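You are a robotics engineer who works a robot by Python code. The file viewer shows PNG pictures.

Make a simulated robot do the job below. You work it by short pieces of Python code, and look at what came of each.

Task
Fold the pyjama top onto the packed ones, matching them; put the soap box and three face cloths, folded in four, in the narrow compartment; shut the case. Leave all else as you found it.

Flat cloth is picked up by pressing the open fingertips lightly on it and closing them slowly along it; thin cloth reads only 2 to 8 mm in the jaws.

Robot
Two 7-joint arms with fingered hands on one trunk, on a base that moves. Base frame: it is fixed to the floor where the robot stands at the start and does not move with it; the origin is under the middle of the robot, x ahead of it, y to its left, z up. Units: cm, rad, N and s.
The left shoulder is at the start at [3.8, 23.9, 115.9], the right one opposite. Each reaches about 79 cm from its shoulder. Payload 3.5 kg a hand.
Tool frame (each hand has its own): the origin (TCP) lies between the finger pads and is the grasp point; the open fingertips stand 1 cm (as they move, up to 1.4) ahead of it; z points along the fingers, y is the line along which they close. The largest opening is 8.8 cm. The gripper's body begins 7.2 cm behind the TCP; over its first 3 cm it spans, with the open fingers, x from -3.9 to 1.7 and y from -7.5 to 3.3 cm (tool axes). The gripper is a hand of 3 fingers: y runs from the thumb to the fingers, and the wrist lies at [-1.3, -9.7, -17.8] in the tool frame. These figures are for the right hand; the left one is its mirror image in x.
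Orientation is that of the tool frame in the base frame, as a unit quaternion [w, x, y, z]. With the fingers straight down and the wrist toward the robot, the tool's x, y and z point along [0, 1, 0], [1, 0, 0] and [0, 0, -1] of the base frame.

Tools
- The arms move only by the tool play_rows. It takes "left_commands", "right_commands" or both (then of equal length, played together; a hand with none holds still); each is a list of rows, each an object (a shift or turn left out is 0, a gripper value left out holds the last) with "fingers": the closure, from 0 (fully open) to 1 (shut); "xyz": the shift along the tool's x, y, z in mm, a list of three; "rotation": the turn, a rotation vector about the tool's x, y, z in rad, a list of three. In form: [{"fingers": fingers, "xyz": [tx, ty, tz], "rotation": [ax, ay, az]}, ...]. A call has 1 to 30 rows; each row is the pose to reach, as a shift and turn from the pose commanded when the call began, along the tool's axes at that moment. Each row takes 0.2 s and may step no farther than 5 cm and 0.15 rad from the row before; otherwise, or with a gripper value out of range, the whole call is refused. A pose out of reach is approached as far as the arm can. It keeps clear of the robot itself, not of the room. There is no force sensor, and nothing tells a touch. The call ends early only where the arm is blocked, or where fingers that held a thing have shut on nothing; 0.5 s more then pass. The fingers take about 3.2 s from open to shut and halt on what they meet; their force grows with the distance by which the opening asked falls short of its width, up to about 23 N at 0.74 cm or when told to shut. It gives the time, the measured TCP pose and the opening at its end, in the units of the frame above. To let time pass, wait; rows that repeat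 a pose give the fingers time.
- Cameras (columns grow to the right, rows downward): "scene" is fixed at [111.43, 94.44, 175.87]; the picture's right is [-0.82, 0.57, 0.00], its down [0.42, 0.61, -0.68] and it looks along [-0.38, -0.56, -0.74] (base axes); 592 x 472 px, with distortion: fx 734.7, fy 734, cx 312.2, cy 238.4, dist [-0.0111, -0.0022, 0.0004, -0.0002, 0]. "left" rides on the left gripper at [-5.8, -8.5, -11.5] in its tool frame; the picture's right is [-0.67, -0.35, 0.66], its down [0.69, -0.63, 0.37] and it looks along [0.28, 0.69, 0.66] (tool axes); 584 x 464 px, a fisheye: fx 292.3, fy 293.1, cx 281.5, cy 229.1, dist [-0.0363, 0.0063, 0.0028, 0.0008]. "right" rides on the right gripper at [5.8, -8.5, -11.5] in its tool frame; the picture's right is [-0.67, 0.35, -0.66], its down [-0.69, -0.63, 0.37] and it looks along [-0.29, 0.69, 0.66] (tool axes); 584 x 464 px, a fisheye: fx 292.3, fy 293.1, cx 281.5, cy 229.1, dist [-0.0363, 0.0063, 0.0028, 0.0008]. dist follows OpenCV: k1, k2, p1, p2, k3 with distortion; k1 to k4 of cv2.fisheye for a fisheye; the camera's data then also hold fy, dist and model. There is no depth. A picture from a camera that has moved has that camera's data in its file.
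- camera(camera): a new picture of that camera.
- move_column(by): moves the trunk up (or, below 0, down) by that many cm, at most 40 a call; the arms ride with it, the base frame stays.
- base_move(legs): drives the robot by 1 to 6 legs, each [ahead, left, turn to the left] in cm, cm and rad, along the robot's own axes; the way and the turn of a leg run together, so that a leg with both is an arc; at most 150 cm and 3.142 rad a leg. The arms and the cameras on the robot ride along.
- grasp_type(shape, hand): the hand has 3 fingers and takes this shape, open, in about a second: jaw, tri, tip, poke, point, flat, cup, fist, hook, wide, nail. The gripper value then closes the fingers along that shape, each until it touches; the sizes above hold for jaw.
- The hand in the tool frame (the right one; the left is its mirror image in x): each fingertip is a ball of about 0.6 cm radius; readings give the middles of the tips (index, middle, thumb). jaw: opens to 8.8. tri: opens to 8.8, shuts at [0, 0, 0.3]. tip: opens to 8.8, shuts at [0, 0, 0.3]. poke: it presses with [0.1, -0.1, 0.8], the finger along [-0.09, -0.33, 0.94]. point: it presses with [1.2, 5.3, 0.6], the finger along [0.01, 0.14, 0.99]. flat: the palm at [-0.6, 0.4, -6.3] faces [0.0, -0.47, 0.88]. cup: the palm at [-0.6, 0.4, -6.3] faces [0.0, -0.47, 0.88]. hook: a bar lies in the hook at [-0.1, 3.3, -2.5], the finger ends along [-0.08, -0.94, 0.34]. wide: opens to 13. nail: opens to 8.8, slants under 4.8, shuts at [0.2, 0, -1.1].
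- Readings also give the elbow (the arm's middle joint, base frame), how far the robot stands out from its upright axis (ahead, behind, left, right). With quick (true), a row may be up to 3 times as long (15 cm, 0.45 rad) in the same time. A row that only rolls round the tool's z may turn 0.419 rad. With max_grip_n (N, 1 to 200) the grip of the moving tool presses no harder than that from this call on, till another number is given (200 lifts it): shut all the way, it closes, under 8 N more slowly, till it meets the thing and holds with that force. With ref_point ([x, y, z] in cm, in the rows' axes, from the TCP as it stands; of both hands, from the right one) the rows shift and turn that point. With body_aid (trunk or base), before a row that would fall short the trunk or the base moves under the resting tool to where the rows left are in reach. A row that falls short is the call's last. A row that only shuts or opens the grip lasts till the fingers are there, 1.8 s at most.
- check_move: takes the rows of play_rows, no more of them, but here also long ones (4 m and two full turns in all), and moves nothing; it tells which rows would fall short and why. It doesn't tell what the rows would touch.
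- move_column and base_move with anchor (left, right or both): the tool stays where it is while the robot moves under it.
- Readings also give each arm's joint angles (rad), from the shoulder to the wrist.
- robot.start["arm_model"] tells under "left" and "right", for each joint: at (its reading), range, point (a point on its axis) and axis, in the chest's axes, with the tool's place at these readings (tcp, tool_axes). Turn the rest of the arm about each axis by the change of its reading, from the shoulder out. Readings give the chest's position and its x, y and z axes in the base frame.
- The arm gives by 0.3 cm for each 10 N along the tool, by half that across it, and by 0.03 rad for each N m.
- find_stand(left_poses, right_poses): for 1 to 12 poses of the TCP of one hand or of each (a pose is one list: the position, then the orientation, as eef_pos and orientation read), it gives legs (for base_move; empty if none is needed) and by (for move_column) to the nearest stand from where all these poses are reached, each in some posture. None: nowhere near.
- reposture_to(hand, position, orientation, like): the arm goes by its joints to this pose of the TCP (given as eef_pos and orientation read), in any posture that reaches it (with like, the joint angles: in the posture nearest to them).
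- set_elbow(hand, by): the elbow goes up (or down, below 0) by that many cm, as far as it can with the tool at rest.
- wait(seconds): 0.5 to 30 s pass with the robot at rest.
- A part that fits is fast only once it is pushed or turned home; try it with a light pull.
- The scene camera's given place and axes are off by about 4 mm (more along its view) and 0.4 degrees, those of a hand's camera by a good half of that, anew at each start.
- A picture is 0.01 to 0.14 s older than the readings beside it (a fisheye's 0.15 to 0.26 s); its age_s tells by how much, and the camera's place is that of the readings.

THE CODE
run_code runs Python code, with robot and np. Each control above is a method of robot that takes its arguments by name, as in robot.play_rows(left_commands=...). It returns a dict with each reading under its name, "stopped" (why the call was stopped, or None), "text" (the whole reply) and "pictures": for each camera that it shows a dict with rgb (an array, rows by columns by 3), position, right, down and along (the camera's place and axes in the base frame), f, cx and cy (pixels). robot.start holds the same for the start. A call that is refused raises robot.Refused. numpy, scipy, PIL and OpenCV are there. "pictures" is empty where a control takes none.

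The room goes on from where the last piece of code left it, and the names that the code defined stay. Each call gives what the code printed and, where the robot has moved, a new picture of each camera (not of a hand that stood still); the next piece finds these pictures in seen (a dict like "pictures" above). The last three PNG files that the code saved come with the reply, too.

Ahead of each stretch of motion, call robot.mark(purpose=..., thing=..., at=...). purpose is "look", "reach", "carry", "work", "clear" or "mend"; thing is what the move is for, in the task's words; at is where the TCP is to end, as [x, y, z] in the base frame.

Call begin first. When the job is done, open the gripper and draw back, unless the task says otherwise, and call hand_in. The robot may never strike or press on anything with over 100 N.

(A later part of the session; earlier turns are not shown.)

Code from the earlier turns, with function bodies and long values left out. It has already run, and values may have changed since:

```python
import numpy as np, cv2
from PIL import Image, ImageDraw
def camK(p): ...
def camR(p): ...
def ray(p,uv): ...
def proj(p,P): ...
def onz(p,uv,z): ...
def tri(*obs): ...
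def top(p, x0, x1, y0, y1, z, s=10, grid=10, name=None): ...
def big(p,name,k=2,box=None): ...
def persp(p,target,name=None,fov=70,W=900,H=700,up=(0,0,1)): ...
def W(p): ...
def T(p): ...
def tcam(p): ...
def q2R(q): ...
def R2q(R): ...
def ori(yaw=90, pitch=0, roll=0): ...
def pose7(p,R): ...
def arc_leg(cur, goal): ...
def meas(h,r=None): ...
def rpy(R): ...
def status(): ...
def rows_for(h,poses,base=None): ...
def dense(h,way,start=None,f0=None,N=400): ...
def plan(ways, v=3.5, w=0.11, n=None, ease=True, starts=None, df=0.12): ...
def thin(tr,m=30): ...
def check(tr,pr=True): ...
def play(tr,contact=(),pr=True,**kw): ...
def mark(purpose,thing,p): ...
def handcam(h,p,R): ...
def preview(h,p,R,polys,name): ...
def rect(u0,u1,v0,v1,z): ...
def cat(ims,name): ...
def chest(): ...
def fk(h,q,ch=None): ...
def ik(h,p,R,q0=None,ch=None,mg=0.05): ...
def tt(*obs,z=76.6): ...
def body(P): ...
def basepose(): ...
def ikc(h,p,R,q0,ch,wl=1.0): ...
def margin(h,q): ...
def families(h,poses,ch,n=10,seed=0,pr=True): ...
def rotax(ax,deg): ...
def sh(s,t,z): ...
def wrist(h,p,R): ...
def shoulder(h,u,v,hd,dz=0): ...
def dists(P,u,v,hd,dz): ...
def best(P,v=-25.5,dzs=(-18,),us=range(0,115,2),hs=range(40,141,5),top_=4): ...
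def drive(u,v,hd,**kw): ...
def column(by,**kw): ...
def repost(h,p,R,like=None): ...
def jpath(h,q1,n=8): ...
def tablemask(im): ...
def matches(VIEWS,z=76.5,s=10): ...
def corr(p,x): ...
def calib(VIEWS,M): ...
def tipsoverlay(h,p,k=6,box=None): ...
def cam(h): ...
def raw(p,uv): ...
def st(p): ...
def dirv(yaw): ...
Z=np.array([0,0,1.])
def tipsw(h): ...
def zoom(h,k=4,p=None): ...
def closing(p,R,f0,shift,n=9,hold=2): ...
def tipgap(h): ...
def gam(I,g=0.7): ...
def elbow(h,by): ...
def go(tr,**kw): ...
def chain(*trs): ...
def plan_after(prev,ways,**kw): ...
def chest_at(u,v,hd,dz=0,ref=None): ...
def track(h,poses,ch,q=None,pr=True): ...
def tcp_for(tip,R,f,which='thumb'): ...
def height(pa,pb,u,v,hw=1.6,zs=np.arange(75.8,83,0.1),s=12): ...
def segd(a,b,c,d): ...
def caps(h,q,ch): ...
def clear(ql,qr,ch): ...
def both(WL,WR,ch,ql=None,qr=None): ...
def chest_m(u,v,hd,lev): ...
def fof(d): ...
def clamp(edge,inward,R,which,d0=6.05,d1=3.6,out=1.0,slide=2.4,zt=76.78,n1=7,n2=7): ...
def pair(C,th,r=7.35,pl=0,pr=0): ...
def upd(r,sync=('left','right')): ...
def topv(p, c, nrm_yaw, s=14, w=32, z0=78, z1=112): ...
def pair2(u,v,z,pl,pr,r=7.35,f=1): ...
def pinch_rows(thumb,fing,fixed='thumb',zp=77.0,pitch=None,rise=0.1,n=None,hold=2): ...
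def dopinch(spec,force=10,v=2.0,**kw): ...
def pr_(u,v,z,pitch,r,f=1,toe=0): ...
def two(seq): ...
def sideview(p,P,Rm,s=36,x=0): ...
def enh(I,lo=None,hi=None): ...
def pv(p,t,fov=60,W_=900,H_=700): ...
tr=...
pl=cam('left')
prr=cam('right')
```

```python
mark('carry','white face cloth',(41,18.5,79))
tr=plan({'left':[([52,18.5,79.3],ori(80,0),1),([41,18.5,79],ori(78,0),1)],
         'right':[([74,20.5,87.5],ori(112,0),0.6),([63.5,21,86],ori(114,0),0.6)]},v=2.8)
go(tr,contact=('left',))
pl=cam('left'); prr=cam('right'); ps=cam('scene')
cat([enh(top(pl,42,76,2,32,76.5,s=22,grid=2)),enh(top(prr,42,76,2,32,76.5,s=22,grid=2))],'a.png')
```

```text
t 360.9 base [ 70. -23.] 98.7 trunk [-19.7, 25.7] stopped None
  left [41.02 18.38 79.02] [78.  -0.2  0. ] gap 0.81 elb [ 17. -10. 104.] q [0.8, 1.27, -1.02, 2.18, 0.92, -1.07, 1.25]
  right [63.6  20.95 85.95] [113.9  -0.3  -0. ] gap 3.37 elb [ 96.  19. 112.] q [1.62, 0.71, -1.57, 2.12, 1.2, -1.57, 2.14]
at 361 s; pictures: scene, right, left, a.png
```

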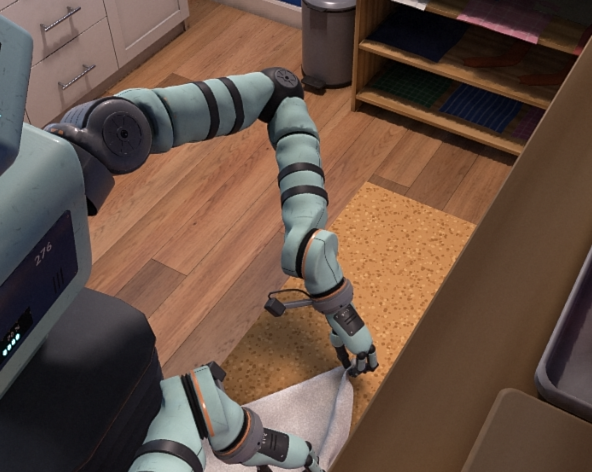

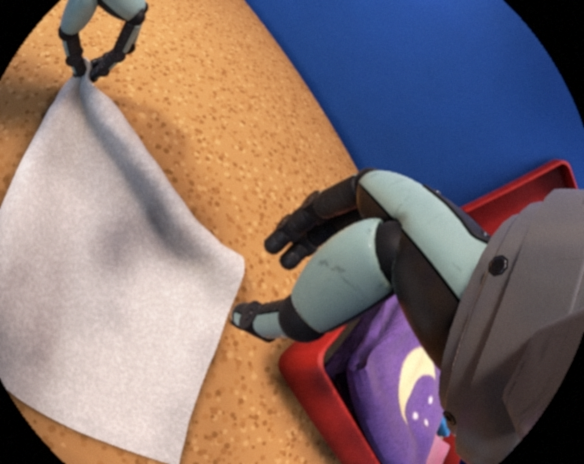

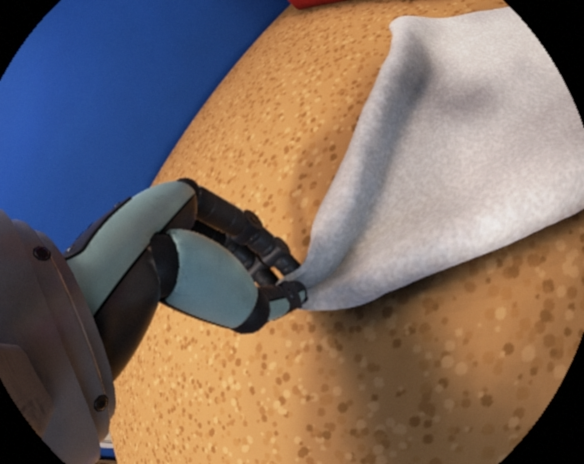

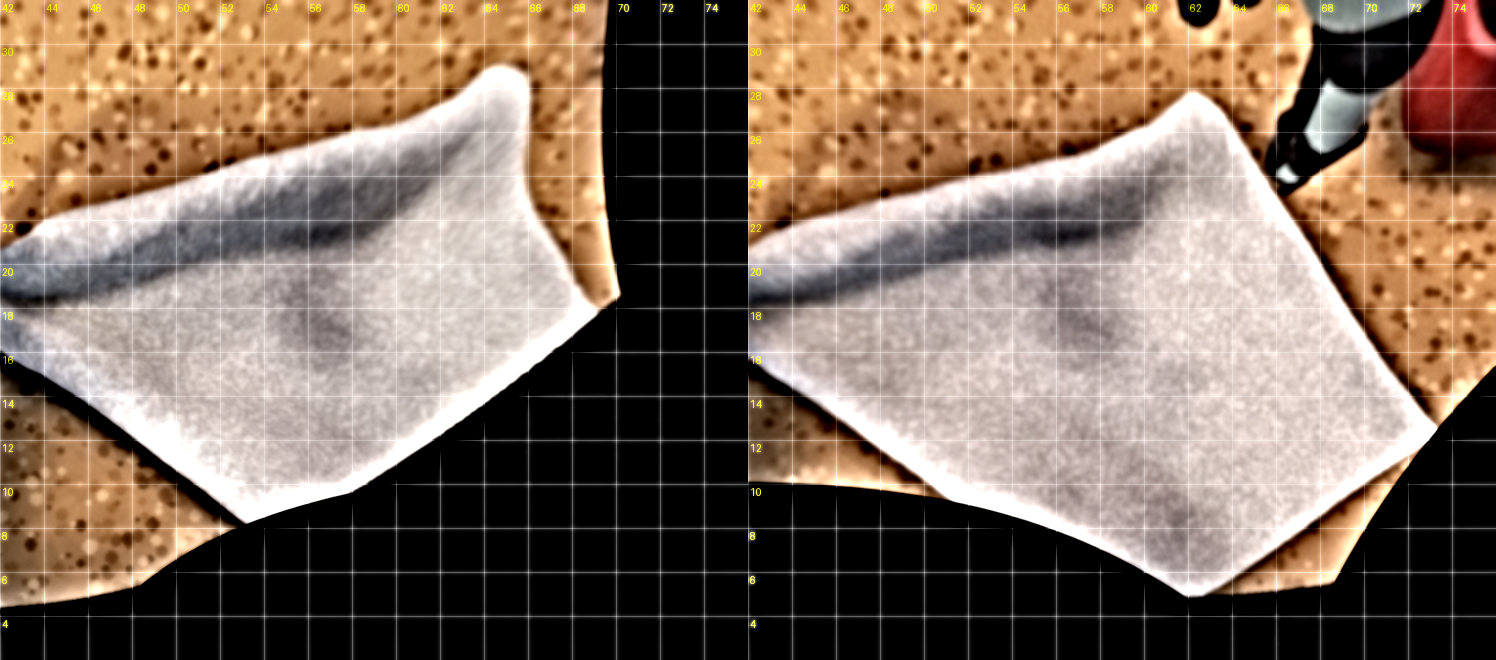

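```python
mark('work','white face cloth',(65.3,12.3,77.3))
Rs=ori(120,0); fs=fof(3.6)
tr=plan({'right':[([62.3,19.8,80.5],Rs,fs),([62.3,19.6,77.3],Rs,fs)]},v=2.4)
t2=plan_after(tr,{'right':[([65.3,12.3,77.3],Rs,fs)]},v=1.0)
t3=plan_after(t2,{'right':[([65.3,12.5,80],Rs,fs),([63.5,18,84.5],ori(116,0),0.6)]},v=2.4)
go(chain(tr,t2,t3),contact=('right',))
pl=cam('left'); prr=cam('right'); ps=cam('scene')
cat([enh(top(pl,42,76,2,32,76.5,s=22,grid=2)),enh(top(prr,42,76,2,32,76.5,s=22,grid=2))],'a.png')
```

```text
t 365.8 base [ 70. -23.] 98.7 trunk [-19.7, 25.7] stopped None
  left [41.04 18.35 79.04] [78.  -0.2 -0.1] gap 0.78 elb [ 17. -10. 105.] q [0.8, 1.27, -1.02, 2.18, 0.91, -1.07, 1.25]
  right [63.51 18.02 84.56] [116.2   0.3  -0.3] gap 3.44 elb [ 95.  19. 110.] q [1.56, 0.67, -1.56, 2.18, 1.15, -1.66, 2.2]
at 366 s; pictures: scene, right, a.png
```

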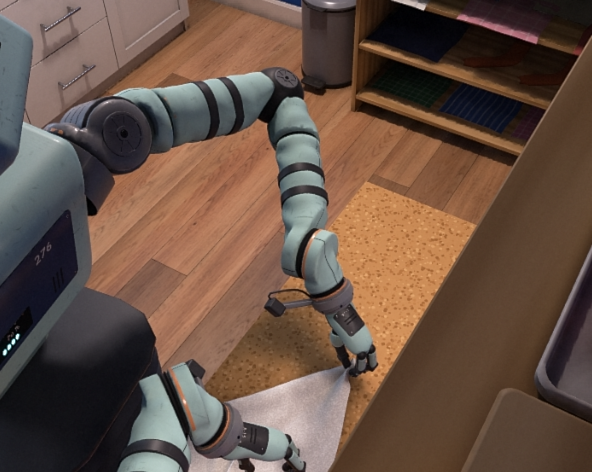

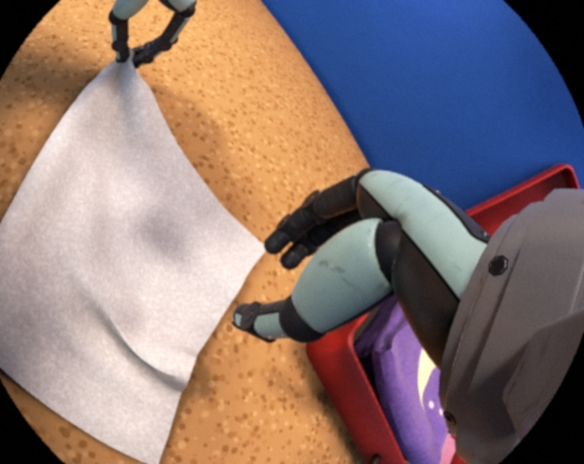

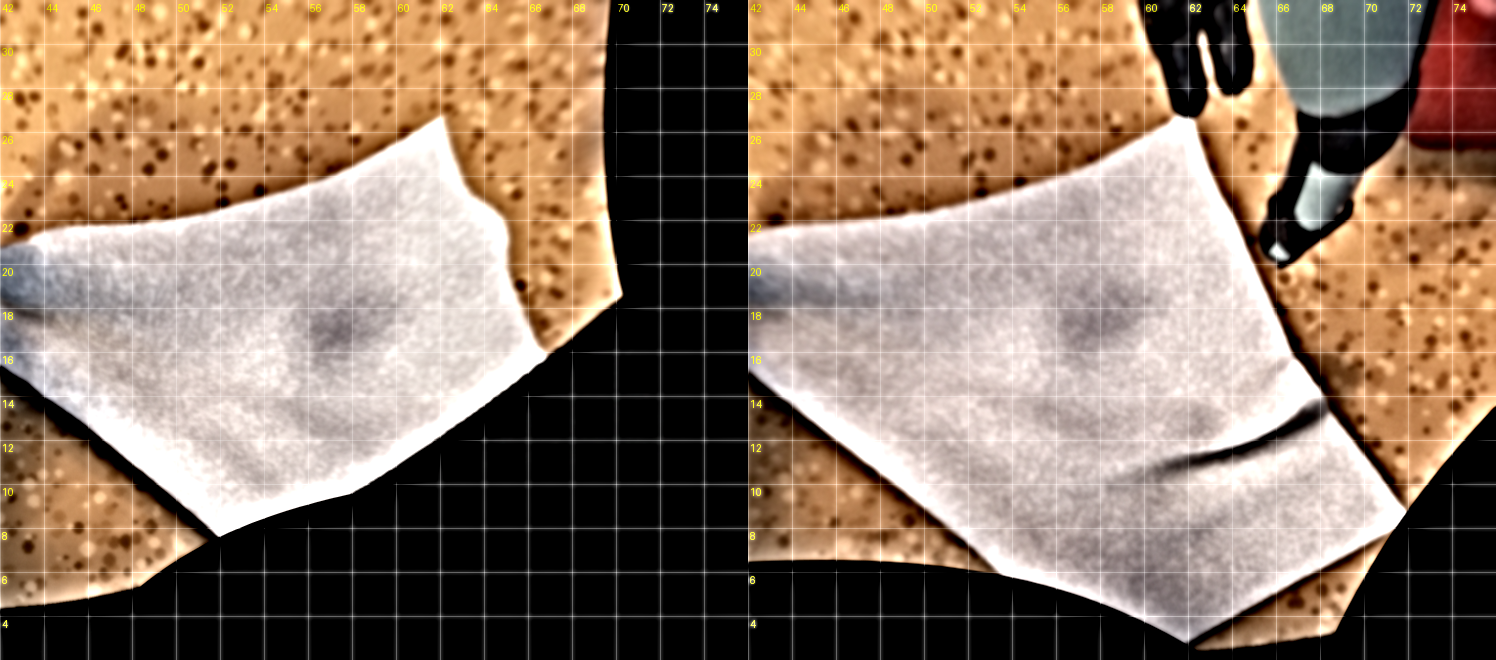

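```python
mark('reach','white face cloth',(61.5,23.8,77.1))
dopinch({'right':dict(thumb=(61.95,22.85),fing=(60.1,26.62),fixed='thumb',zp=77.05,pitch=-1)},n=9)
```

```text
t 370.1 base [ 70. -23.] 98.7 trunk [-19.7, 25.7] stopped None
  left [41.02 18.31 79.08] [78.  -0.2 -0.1] gap 0.78 elb [ 17. -10. 105.] q [0.8, 1.27, -1.02, 2.18, 0.92, -1.07, 1.25]
  right [61.52 23.82 77.18] [116.3  -0.6  -0.2] gap 0.89 elb [ 94.  18. 105.] q [1.43, 0.58, -1.59, 1.83, 0.96, -1.38, 1.95]
right gap 0.89 [1.47 1.75] [[60.75, 24.56, 76.84], [61.91, 25.06, 76.91], [61.56, 23.35, 77.1]]
at 370 s; pictures: scene, right, z.png
```

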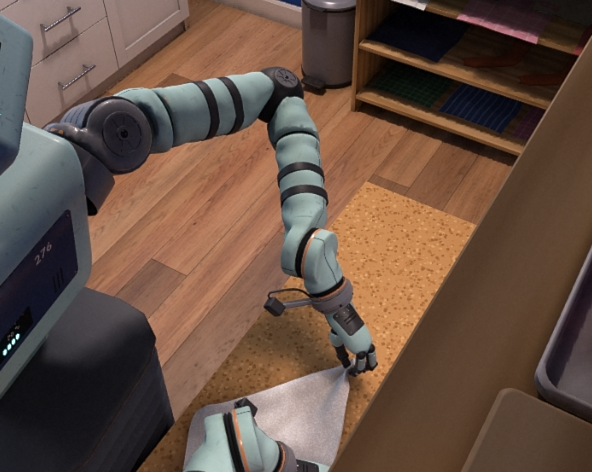

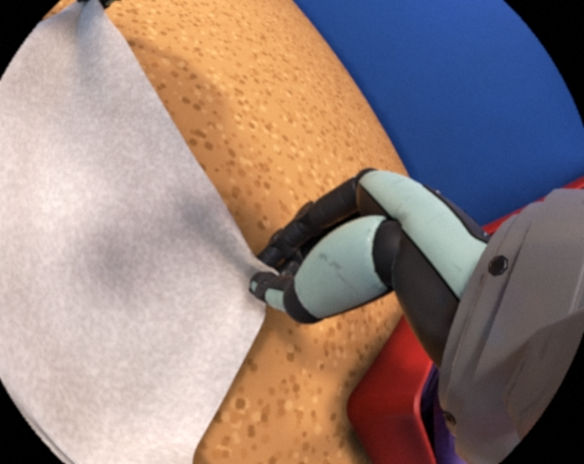

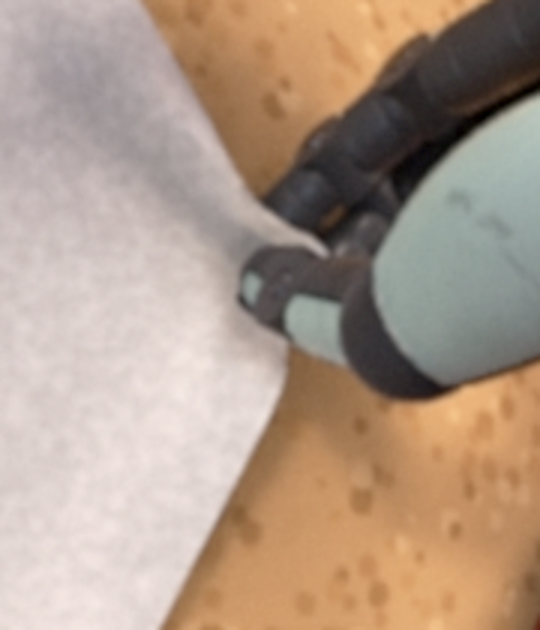

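```python
mark('work','white face cloth',(53,38,103))
r=10.55
tr=plan({'left':[([41.3,20,84],ori(80,0),1),([42,26,94],ori(85,5),1),([53-r,33,101],ori(90,12),1),([53-r,38,103],ori(90,18),1)],
         'right':[([62,23.8,83.5],ori(110,0),1),([63,27.5,94],ori(100,5),1),([53+r,33,101],ori(92,12),1),([53+r,38,103],ori(90,18),1)]},v=3)
go(tr,contact=('left','right'))
pl=cam('left'); prr=cam('right')
cat([gam(Image.fromarray(pl['rgb'])),gam(Image.fromarray(prr['rgb']))],'a.png')
```

```text
t 373.3 base [ 70. -23.] 98.7 trunk [-19.7, 25.7] stopped None
  left [ 42.43  37.87 103.04] [90.2 17.8  0.1] gap 0.3 elb [ 23.   2. 111.] q [1.38, 1.07, -0.9, 1.78, 1.21, -1.35, 1.3]
  right [ 63.53  37.91 103.15] [90.1 18.5  0.1] gap 0.81 elb [ 93.  19. 119.] q [1.85, 0.71, -1.39, 1.7, 1.35, -1.8, 2.18]
at 373 s; pictures: scene, right, left, a.png
```

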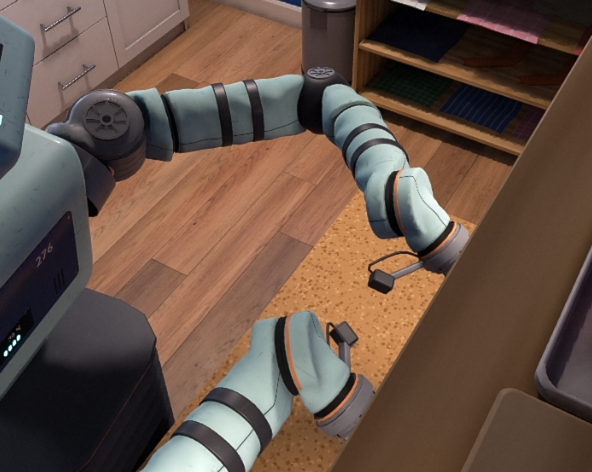

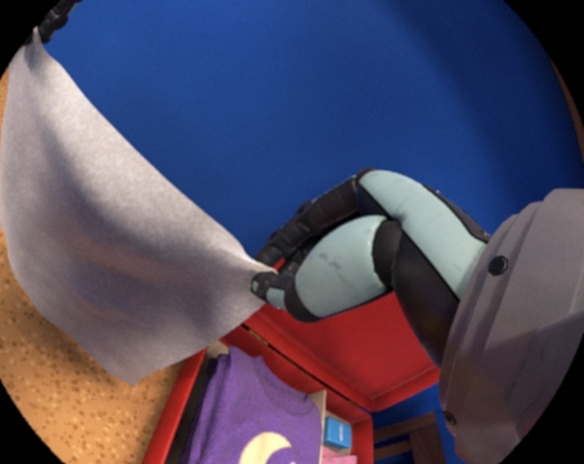

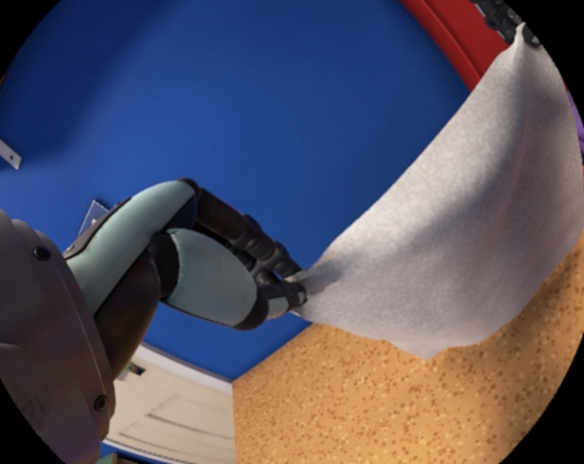

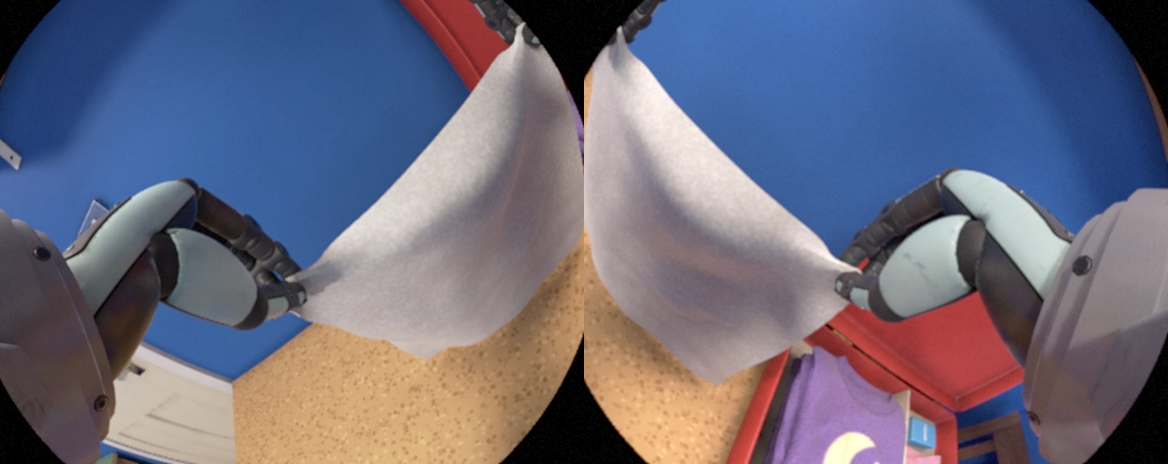

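```python
print(tipgap('left'),tipsw('left'),tipgap('right'))
pl=cam('left'); prr=cam('right')
cat([zoom('left',4,pl),zoom('right',4,prr)],'a.png')
cat([gam(Image.fromarray(pl['rgb'])),gam(Image.fromarray(prr['rgb']))],'b.png')
```

```text
[1.34 1.43] [[42.74, 38.66, 102.95], [41.5, 38.51, 102.92], [42.37, 37.4, 102.69]] [1.38 1.57]
at 375 s; pictures: a.png, b.png
```

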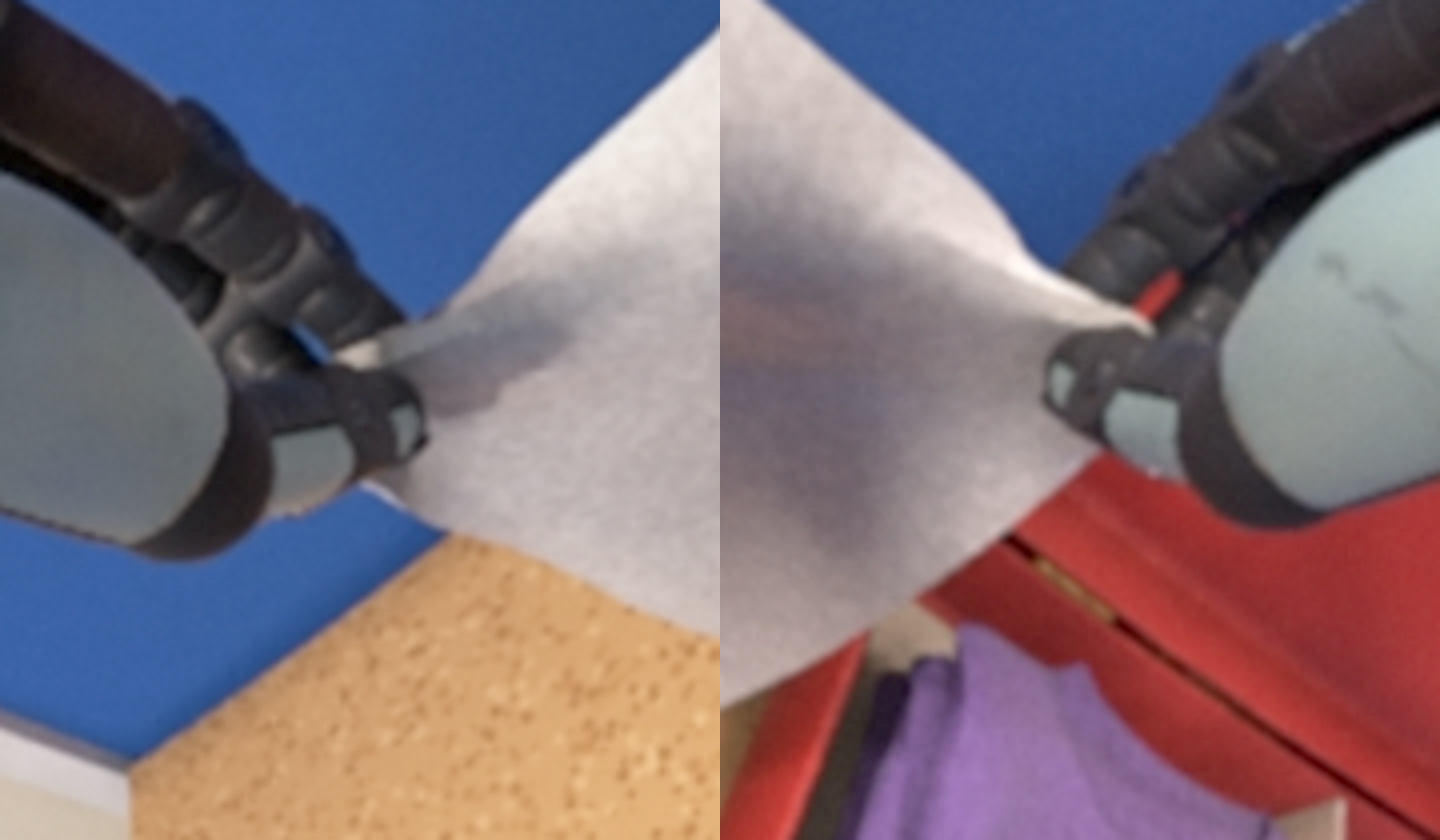

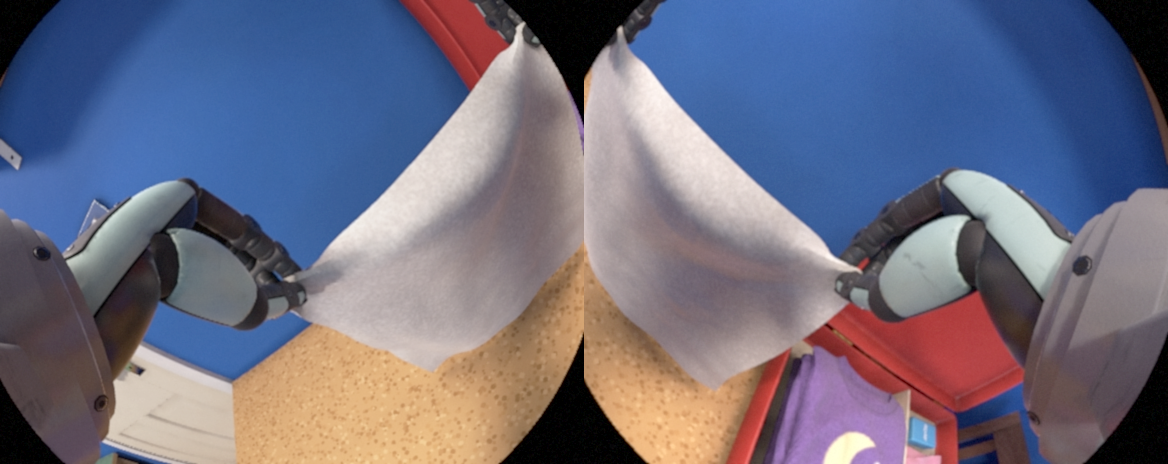

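```python
mark('work','white face cloth',(53,17.5,84))
r=11.1
seq=[pr_(53,42,101,25,r),pr_(53,39.8,97.5,25,r),pr_(53,31.5,91.3,22,r),pr_(53,23.5,86.7,15,r),pr_(53,17.5,84.3,8,r,toe=4)]
tr=plan(two(seq),v=2.8)
go(tr,contact=('left','right'))
pl=cam('left'); prr=cam('right')
cat([enh(top(pl,36,70,14,44,76.5,s=20,grid=2)),enh(top(prr,36,70,14,44,76.5,s=20,grid=2))],'a.png')
```

```text
t 378.3 base [ 70. -23.] 98.7 trunk [-19.7, 25.7] stopped None
  left [41.98 17.35 84.41] [86.2  8.1  0. ] gap 0.3 elb [ 17. -11. 105.] q [0.76, 1.32, -0.93, 2.39, 0.8, -1.28, 1.59]
  right [64.08 17.53 84.31] [94.1  8.3 -0. ] gap 0.81 elb [ 91.  19. 108.] q [1.55, 0.51, -1.6, 2.18, 1.36, -2.22, 2.91]
at 378 s; pictures: scene, right, left, a.png
```

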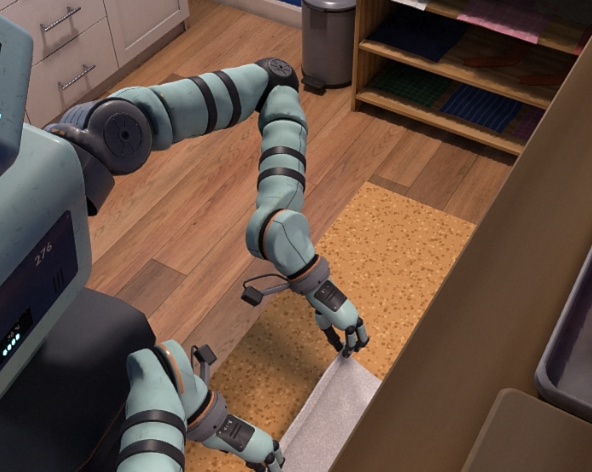

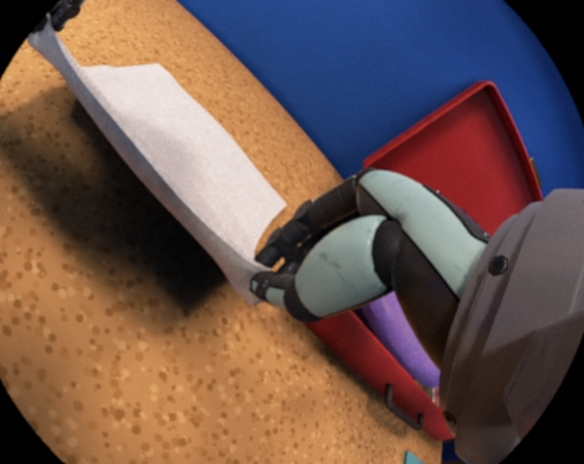

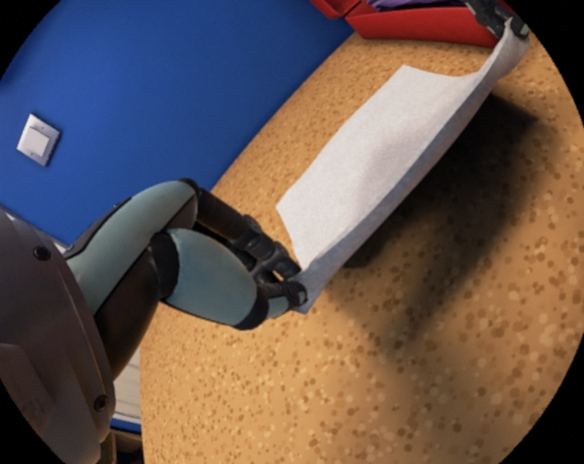

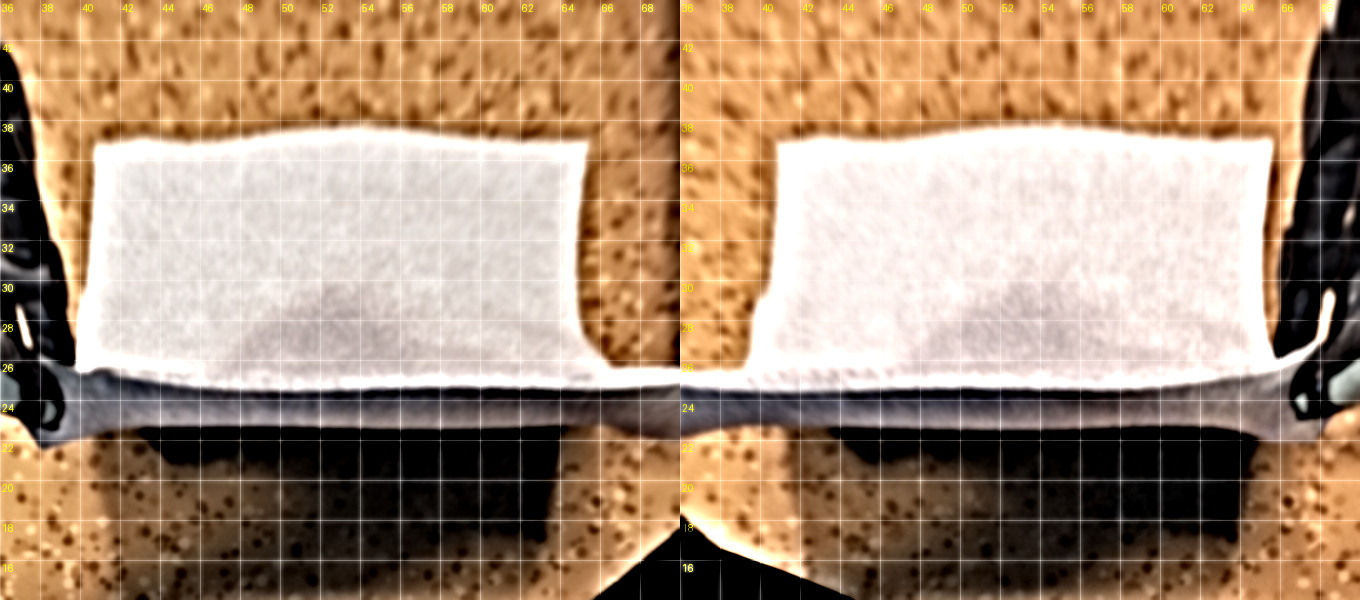

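```python
mark('work','white face cloth',(53,35.2,79.3))
seq=[pr_(53,22.5,86.2,2,r),pr_(53,29,84.6,-4,r),pr_(53,33.3,81.8,-8,r),pr_(53,35.2,79.3,-10,r)]
tr=plan(two(seq),v=2.2)
rel=[pr_(53,35.2,79.3,-10,r,f=1),pr_(53,35.2,79.3,-10,r,f=0.88),pr_(53,35.2,79.6,-10,r,f=0.76),pr_(53,35.2,80.4,-10,r,f=0.66)]
go(chain(tr,two(rel)),contact=('left','right'))
mark('clear','white face cloth',(53,32,86))
tr=plan({'left':[([41.9,34.8,84],ori(86,-6),0.6),([42,31,87],ori(60,0),0.58)],'right':[([64.1,34.8,84],ori(96,-6),0.6),([65,31.5,87],ori(130,0),0.58)]},v=3)
go(tr,contact=('left','right'))
pl=cam('left'); prr=cam('right')
cat([enh(top(pl,36,70,18,44,77,s=20,grid=2)),enh(top(prr,36,70,18,44,77,s=20,grid=2))],'a.png')
```

```text
t 382.1 base [ 70. -23.] 98.7 trunk [-19.7, 25.7] stopped None
  left [41.88 35.08 80.44] [90.1 -9.9  0.1] gap 2.81 elb [ 26.   4. 103.] q [1.19, 0.83, -1.04, 1.41, 1.34, -1.32, 1.07]
  right [64.11 35.25 80.5 ] [90.1 -9.3 -0.2] gap 2.92 elb [ 92.  18. 105.] q [1.43, 0.52, -1.33, 1.39, 1.33, -1.56, 1.88]
t 384.3 base [ 70. -23.] 98.7 trunk [-19.7, 25.7] stopped None
  left [41.99 30.93 87.09] [60.1 -0.   0. ] gap 3.63 elb [ 21.  -2. 105.] q [1.09, 1.07, -0.89, 1.71, 1.54, -1.11, 0.46]
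  right [64.99 31.52 87.09] [130.1   0.4  -0.2] gap 3.63 elb [100.  18. 108.] q [1.4, 0.8, -1.25, 1.8, 1.24, -1.22, 1.22]
at 384 s; pictures: scene, right, left, a.png
```

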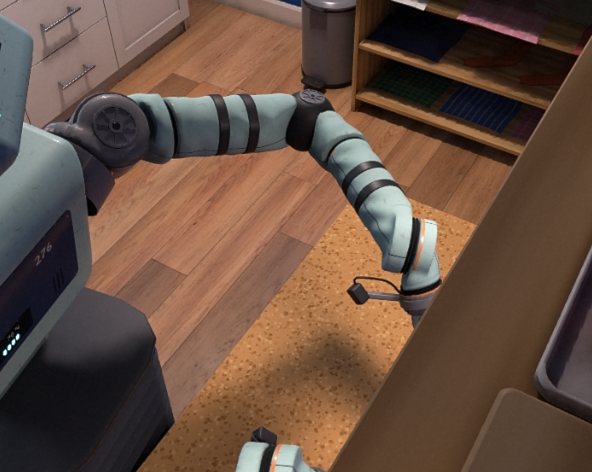

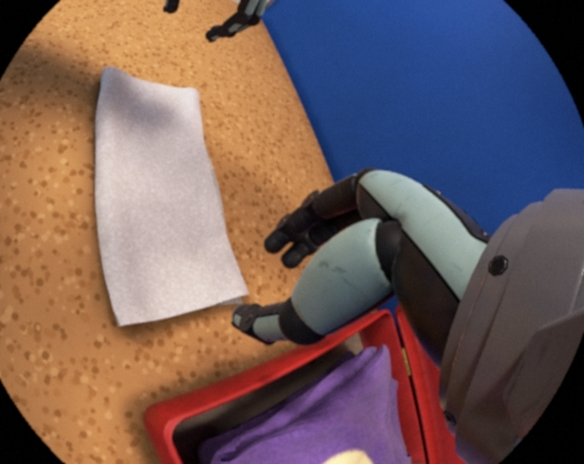

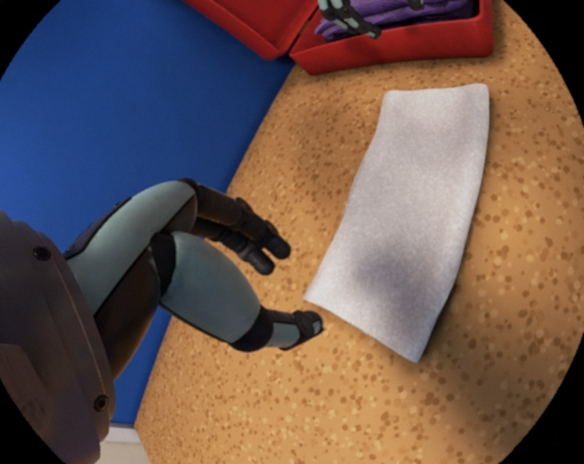

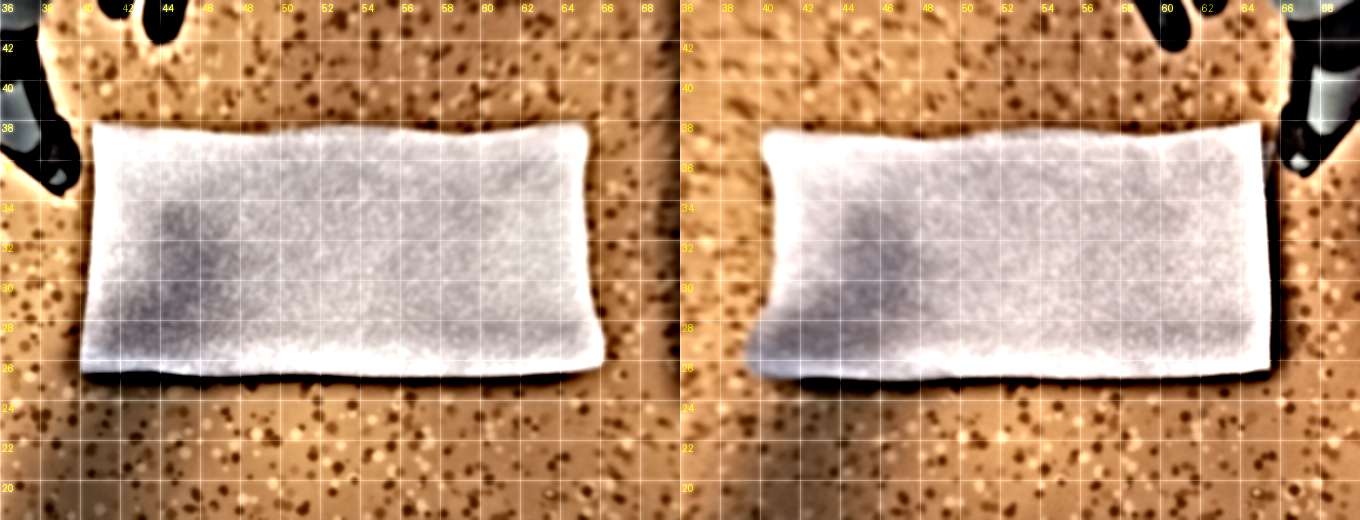

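```python
ch=chest()
R2=ori(4,-12)
rows=clamp((65.3,31.4),dirv(180),R2,'fing',d0=5.4,d1=3.1,out=0.95,slide=2.5,zt=76.72)
poses=[(np.array([52,31,88.]),ori(30,-4)),(rows[0][0]+4*Z,R2),(rows[0][0],R2),(rows[-1][0],R2),(np.array([59,31.4,85]),ori(4,-2)),(np.array([54,31.4,87]),ori(4,4)),(np.array([46,31.4,83]),ori(4,8)),(np.array([43,31.4,80.2]),ori(4,10))]
track('left',poses,ch)
for yaw in (178,172):
    R3=ori(yaw,19); rr=clamp((53.2,31.4),dirv(yaw),R3,'thumb',d0=5.9,d1=3.2,out=0.9,slide=2.6,zt=76.72)
    track('right',[(np.array([78,28,92.]),ori(160,0)),(np.array([62,31,88.]),ori(170,10)),(rr[0][0],R3),(rr[-1][0],R3)],ch)
```

```text
left [1.19, 0.77, -0.85, 1.52, 1.83, -1.39, 0.03] err 0.0 mg 1.00 elb [28.0, 5.0, 103.0] wr [44.0, 28.0, 106.0]
  left [1.29, 0.33, -0.92, 1.1, 1.82, -1.57, -0.33] err 0.0 mg 0.73 elb [40.0, 9.0, 101.0] wr [58.0, 32.0, 101.0]
  left [1.23, 0.27, -0.9, 1.01, 1.73, -1.52, -0.42] err 0.0 mg 0.67 elb [42.0, 8.0, 99.0] wr [58.0, 32.0, 97.0]
  left [1.21, 0.29, -0.87, 1.03, 1.73, -1.54, -0.44] err 0.0 mg 0.69 elb [41.0, 8.0, 98.0] wr [56.0, 32.0, 97.0]
  left [1.18, 0.45, -0.69, 1.22, 1.92, -1.66, -0.4] err 0.0 mg 0.85 elb [36.0, 7.0, 99.0] wr [50.0, 32.0, 103.0]
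  left [1.1, 0.52, -0.52, 1.25, 2.03, -1.77, -0.46] err 0.0 mg 0.83 elb [33.0, 6.0, 98.0] wr [43.0, 32.0, 104.0]
  left [0.99, 0.54, -0.34, 1.09, 2.08, -1.88, -0.69] err 0.0 mg 0.78 elb [32.0, 3.0, 96.0] wr [34.0, 32.0, 99.0]
  left [0.97, 0.5, -0.23, 0.95, 2.06, -1.95, -0.82] err 0.0 mg 0.81 elb [32.0, 3.0, 95.0] wr [30.0, 32.0, 96.0]
  right [1.13, 1.2, -0.88, 1.97, 1.84, -1.15, 0.21] err 0.0 mg 0.54 elb [112.0, 11.0, 108.0] wr [88.0, 26.0, 110.0]
  right [1.17, 0.69, -0.91, 1.58, 1.69, -1.06, -0.02] err 0.0 mg 0.93 elb [100.0, 16.0, 101.0] wr [75.0, 30.0, 104.0]
  right [1.08, 0.22, -0.78, 0.99, 1.75, -0.94, -0.69] err 0.0 mg 0.62 elb [88.0, 13.0, 95.0] wr [66.0, 32.0, 92.0]
  right [1.1, 0.17, -0.75, 0.92, 1.74, -0.94, -0.72] err 0.0 mg 0.57 elb [86.0, 13.0, 95.0] wr [65.0, 32.0, 91.0]
  right [1.13, 1.2, -0.88, 1.97, 1.84, -1.15, 0.21] err 0.0 mg 0.54 elb [112.0, 11.0, 108.0] wr [88.0, 26.0, 110.0]
  right [1.17, 0.69, -0.91, 1.58, 1.69, -1.06, -0.02] err 0.0 mg 0.93 elb [100.0, 16.0, 101.0] wr [75.0, 30.0, 104.0]
  right [1.08, 0.27, -0.85, 1.08, 1.63, -0.81, -0.52] err 0.0 mg 0.67 elb [89.0, 13.0, 94.0] wr [66.0, 31.0, 92.0]
  right [1.1, 0.22, -0.85, 1.01, 1.64, -0.8, -0.56] err 0.0 mg 0.62 elb [87.0, 13.0, 95.0] wr [65.0, 31.0, 91.0]
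at 384 s; pictures: none, as the robot has not moved
```

```python
R2=ori(2,-10)
rows=clamp((65.3,31.4),dirv(182),R2,'fing',d0=5.4,d1=3.1,out=0.9,slide=2.5,zt=76.72)
mark('reach','white face cloth',rows[-1][0])
tr=plan({'left':[([50,31,87.5],ori(38,-3),0.56),([60,31.3,85],ori(10,-8),rows[0][2]),(rows[0][0]+2.5*Z,R2,rows[0][2]),rows[0]],
         'right':[([74,29.5,91],ori(142,0),0.55),([81,27.5,93],ori(152,2),0.5),([82,27,93],ori(156,3),0.5),([82,27,93],ori(156,3),0.5)]},v=2.6)
both([(p,R) for p,R,f in tr['left']][::3],[(p,R) for p,R,f in tr['right']][::3],ch)
hold=tr['right'][-1]
rr=[rows[0]]+rows+[rows[-1]]*2
go(chain(tr,{'left':rr,'right':[hold]*len(rr)}),contact=('left',),max_grip_n=10)
print(tipgap('left'),tipsw('left'))
cat([zoom('left',3),gam(pv(cam('right'),[63,31,78],35,630,630))],'a.png')
```

```text
left [1.09, 1.04, -0.88, 1.68, 1.57, -1.13, 0.41] err 0.0 mg 0.83 elb [22.0, -1.0, 105.0] wr [37.0, 24.0, 105.0]
  left [1.15, 0.9, -0.88, 1.61, 1.72, -1.24, 0.2] err 0.0 mg 0.91 elb [25.0, 2.0, 104.0] wr [41.0, 26.0, 106.0]
  left [1.22, 0.7, -0.88, 1.47, 1.82, -1.41, -0.01] err 0.0 mg 1.04 elb [30.0, 6.0, 103.0] wr [47.0, 29.0, 106.0]
  left [1.26, 0.45, -0.86, 1.24, 1.86, -1.57, -0.25] err 0.0 mg 0.86 elb [37.0, 8.0, 101.0] wr [53.0, 31.0, 104.0]
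  left [1.23, 0.28, -0.85, 1.02, 1.76, -1.55, -0.46] err 0.0 mg 0.68 elb [41.0, 8.0, 99.0] wr [57.0, 32.0, 98.0]
  right [1.37, 0.82, -1.21, 1.81, 1.27, -1.23, 1.17] err 0.0 mg 0.71 elb [101.0, 17.0, 107.0] wr [73.0, 25.0, 105.0]
  right [1.31, 1.06, -1.12, 1.96, 1.44, -1.15, 0.88] err 0.0 mg 0.55 elb [108.0, 15.0, 109.0] wr [80.0, 25.0, 108.0]
  right [1.23, 1.26, -1.03, 2.05, 1.62, -1.05, 0.57] err 0.0 mg 0.47 elb [112.0, 11.0, 111.0] wr [87.0, 24.0, 110.0]
  right [1.13, 1.38, -0.93, 2.07, 1.79, -0.99, 0.29] err 0.0 mg 0.44 elb [115.0, 8.0, 112.0] wr [91.0, 24.0, 110.0]
  right [1.05, 1.39, -0.85, 2.07, 1.86, -1.0, 0.16] err 0.0 mg 0.45 elb [116.0, 8.0, 111.0] wr [92.0, 24.0, 110.0]
  clear [(np.float64(16.5), 'fing', 'fing'), (np.float64(16.5), 'fing', 'fing'), (np.float64(15.4), 'fing', 'fing'), (np.float64(13.7), 'palm', 'fing'), (np.float64(14.1), 'palm', 'fing')]
t 392.0 base [ 70. -23.] 98.7 trunk [-19.7, 25.7] stopped None
  left [62.27 31.2  77.42] [  2.4 -10.1  -0.1] gap 1.22 elb [ 39.   9. 100.] q [1.28, 0.36, -1.03, 1.04, 1.88, -1.41, -0.51]
  right [82.   26.97 93.  ] [156.4   3.    0. ] gap 4.29 elb [116.   7. 114.] q [1.2, 1.45, -1.05, 2.08, 1.89, -0.89, 0.11]
[1.68 2.02] [[63.23, 30.88, 76.92], [63.32, 32.11, 77.09], [61.64, 31.04, 77.44]]
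at 392 s; pictures: scene, right, left, a.png
```

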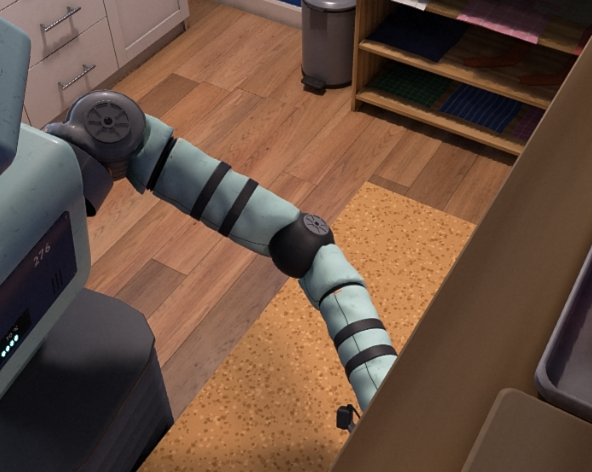

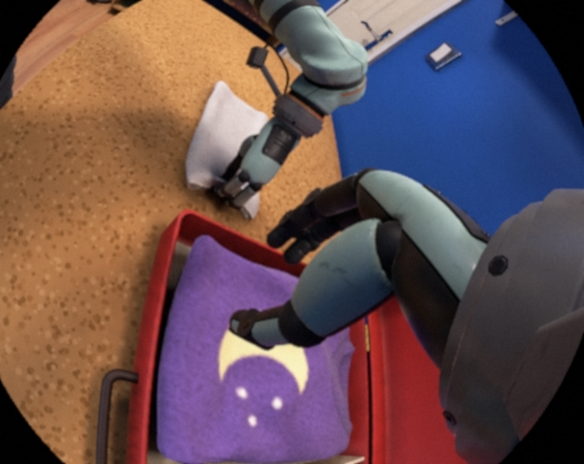

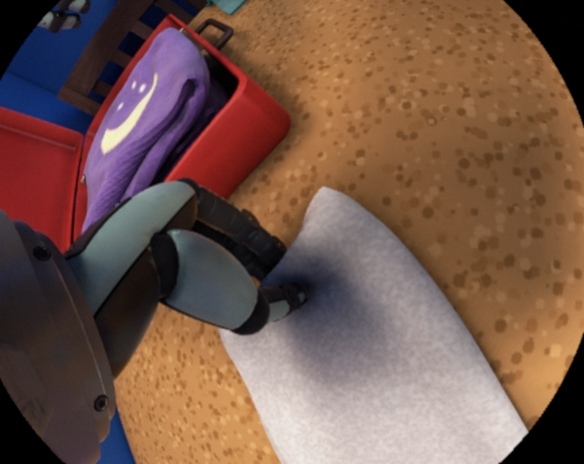

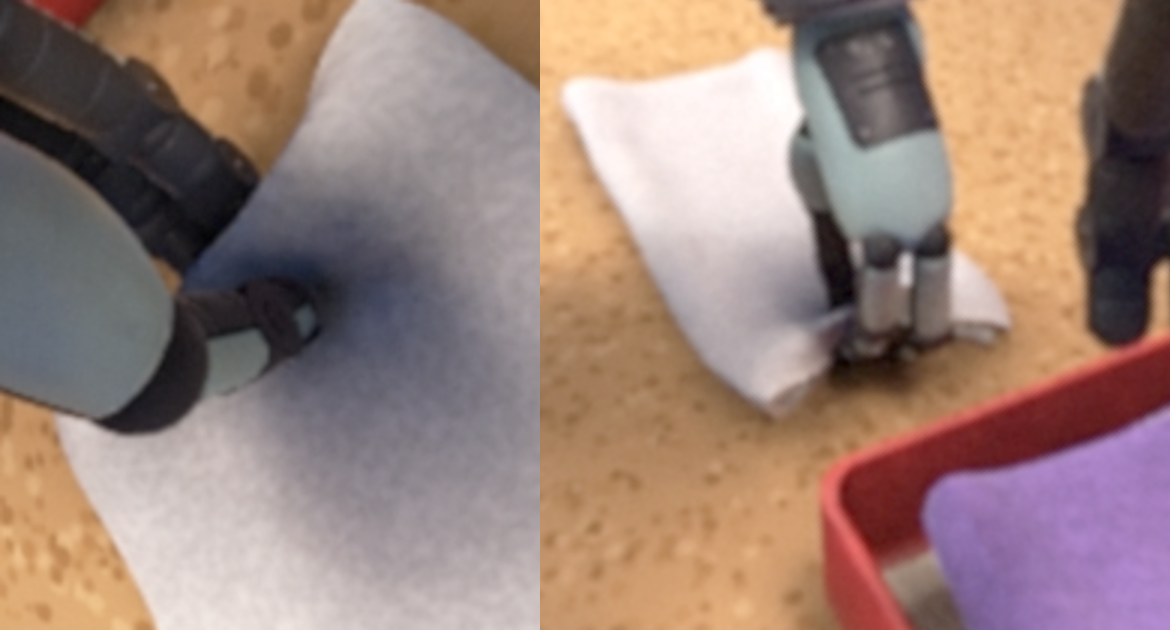

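```python
mark('work','white face cloth',(53.5,31.4,86.8))
tr=plan({'left':[([61.7,31.3,81],ori(2,-6),1),([58.6,31.4,85],ori(2,0),1),([53.5,31.4,86.8],ori(2,4),1)],
         'right':[([80,27.5,93],ori(158,3),0.5),([78,28,92.5],ori(160,4),0.5),([75,28.5,92],ori(163,5),0.5)]},v=2.2)
go(tr,contact=('left',))
pl=cam('left'); prr=cam('right')
cat([zoom('left',3,pl),gam(pv(prr,[52,31,81],40,800,630))],'a.png')
```

```text
t 394.1 base [ 70. -23.] 98.7 trunk [-19.7, 25.7] stopped None
  left [53.47 31.28 86.88] [2.3 3.8 0. ] gap 1.18 elb [ 30.   6. 103.] q [1.23, 0.68, -0.84, 1.26, 2.21, -1.53, -0.6]
  right [75.   28.5  92.02] [ 1.629e+02  4.800e+00 -1.000e-01] gap 4.29 elb [111.  12. 111.] q [1.29, 1.22, -1.11, 1.96, 1.85, -0.91, 0.1]
at 394 s; pictures: scene, right, left, a.png
```

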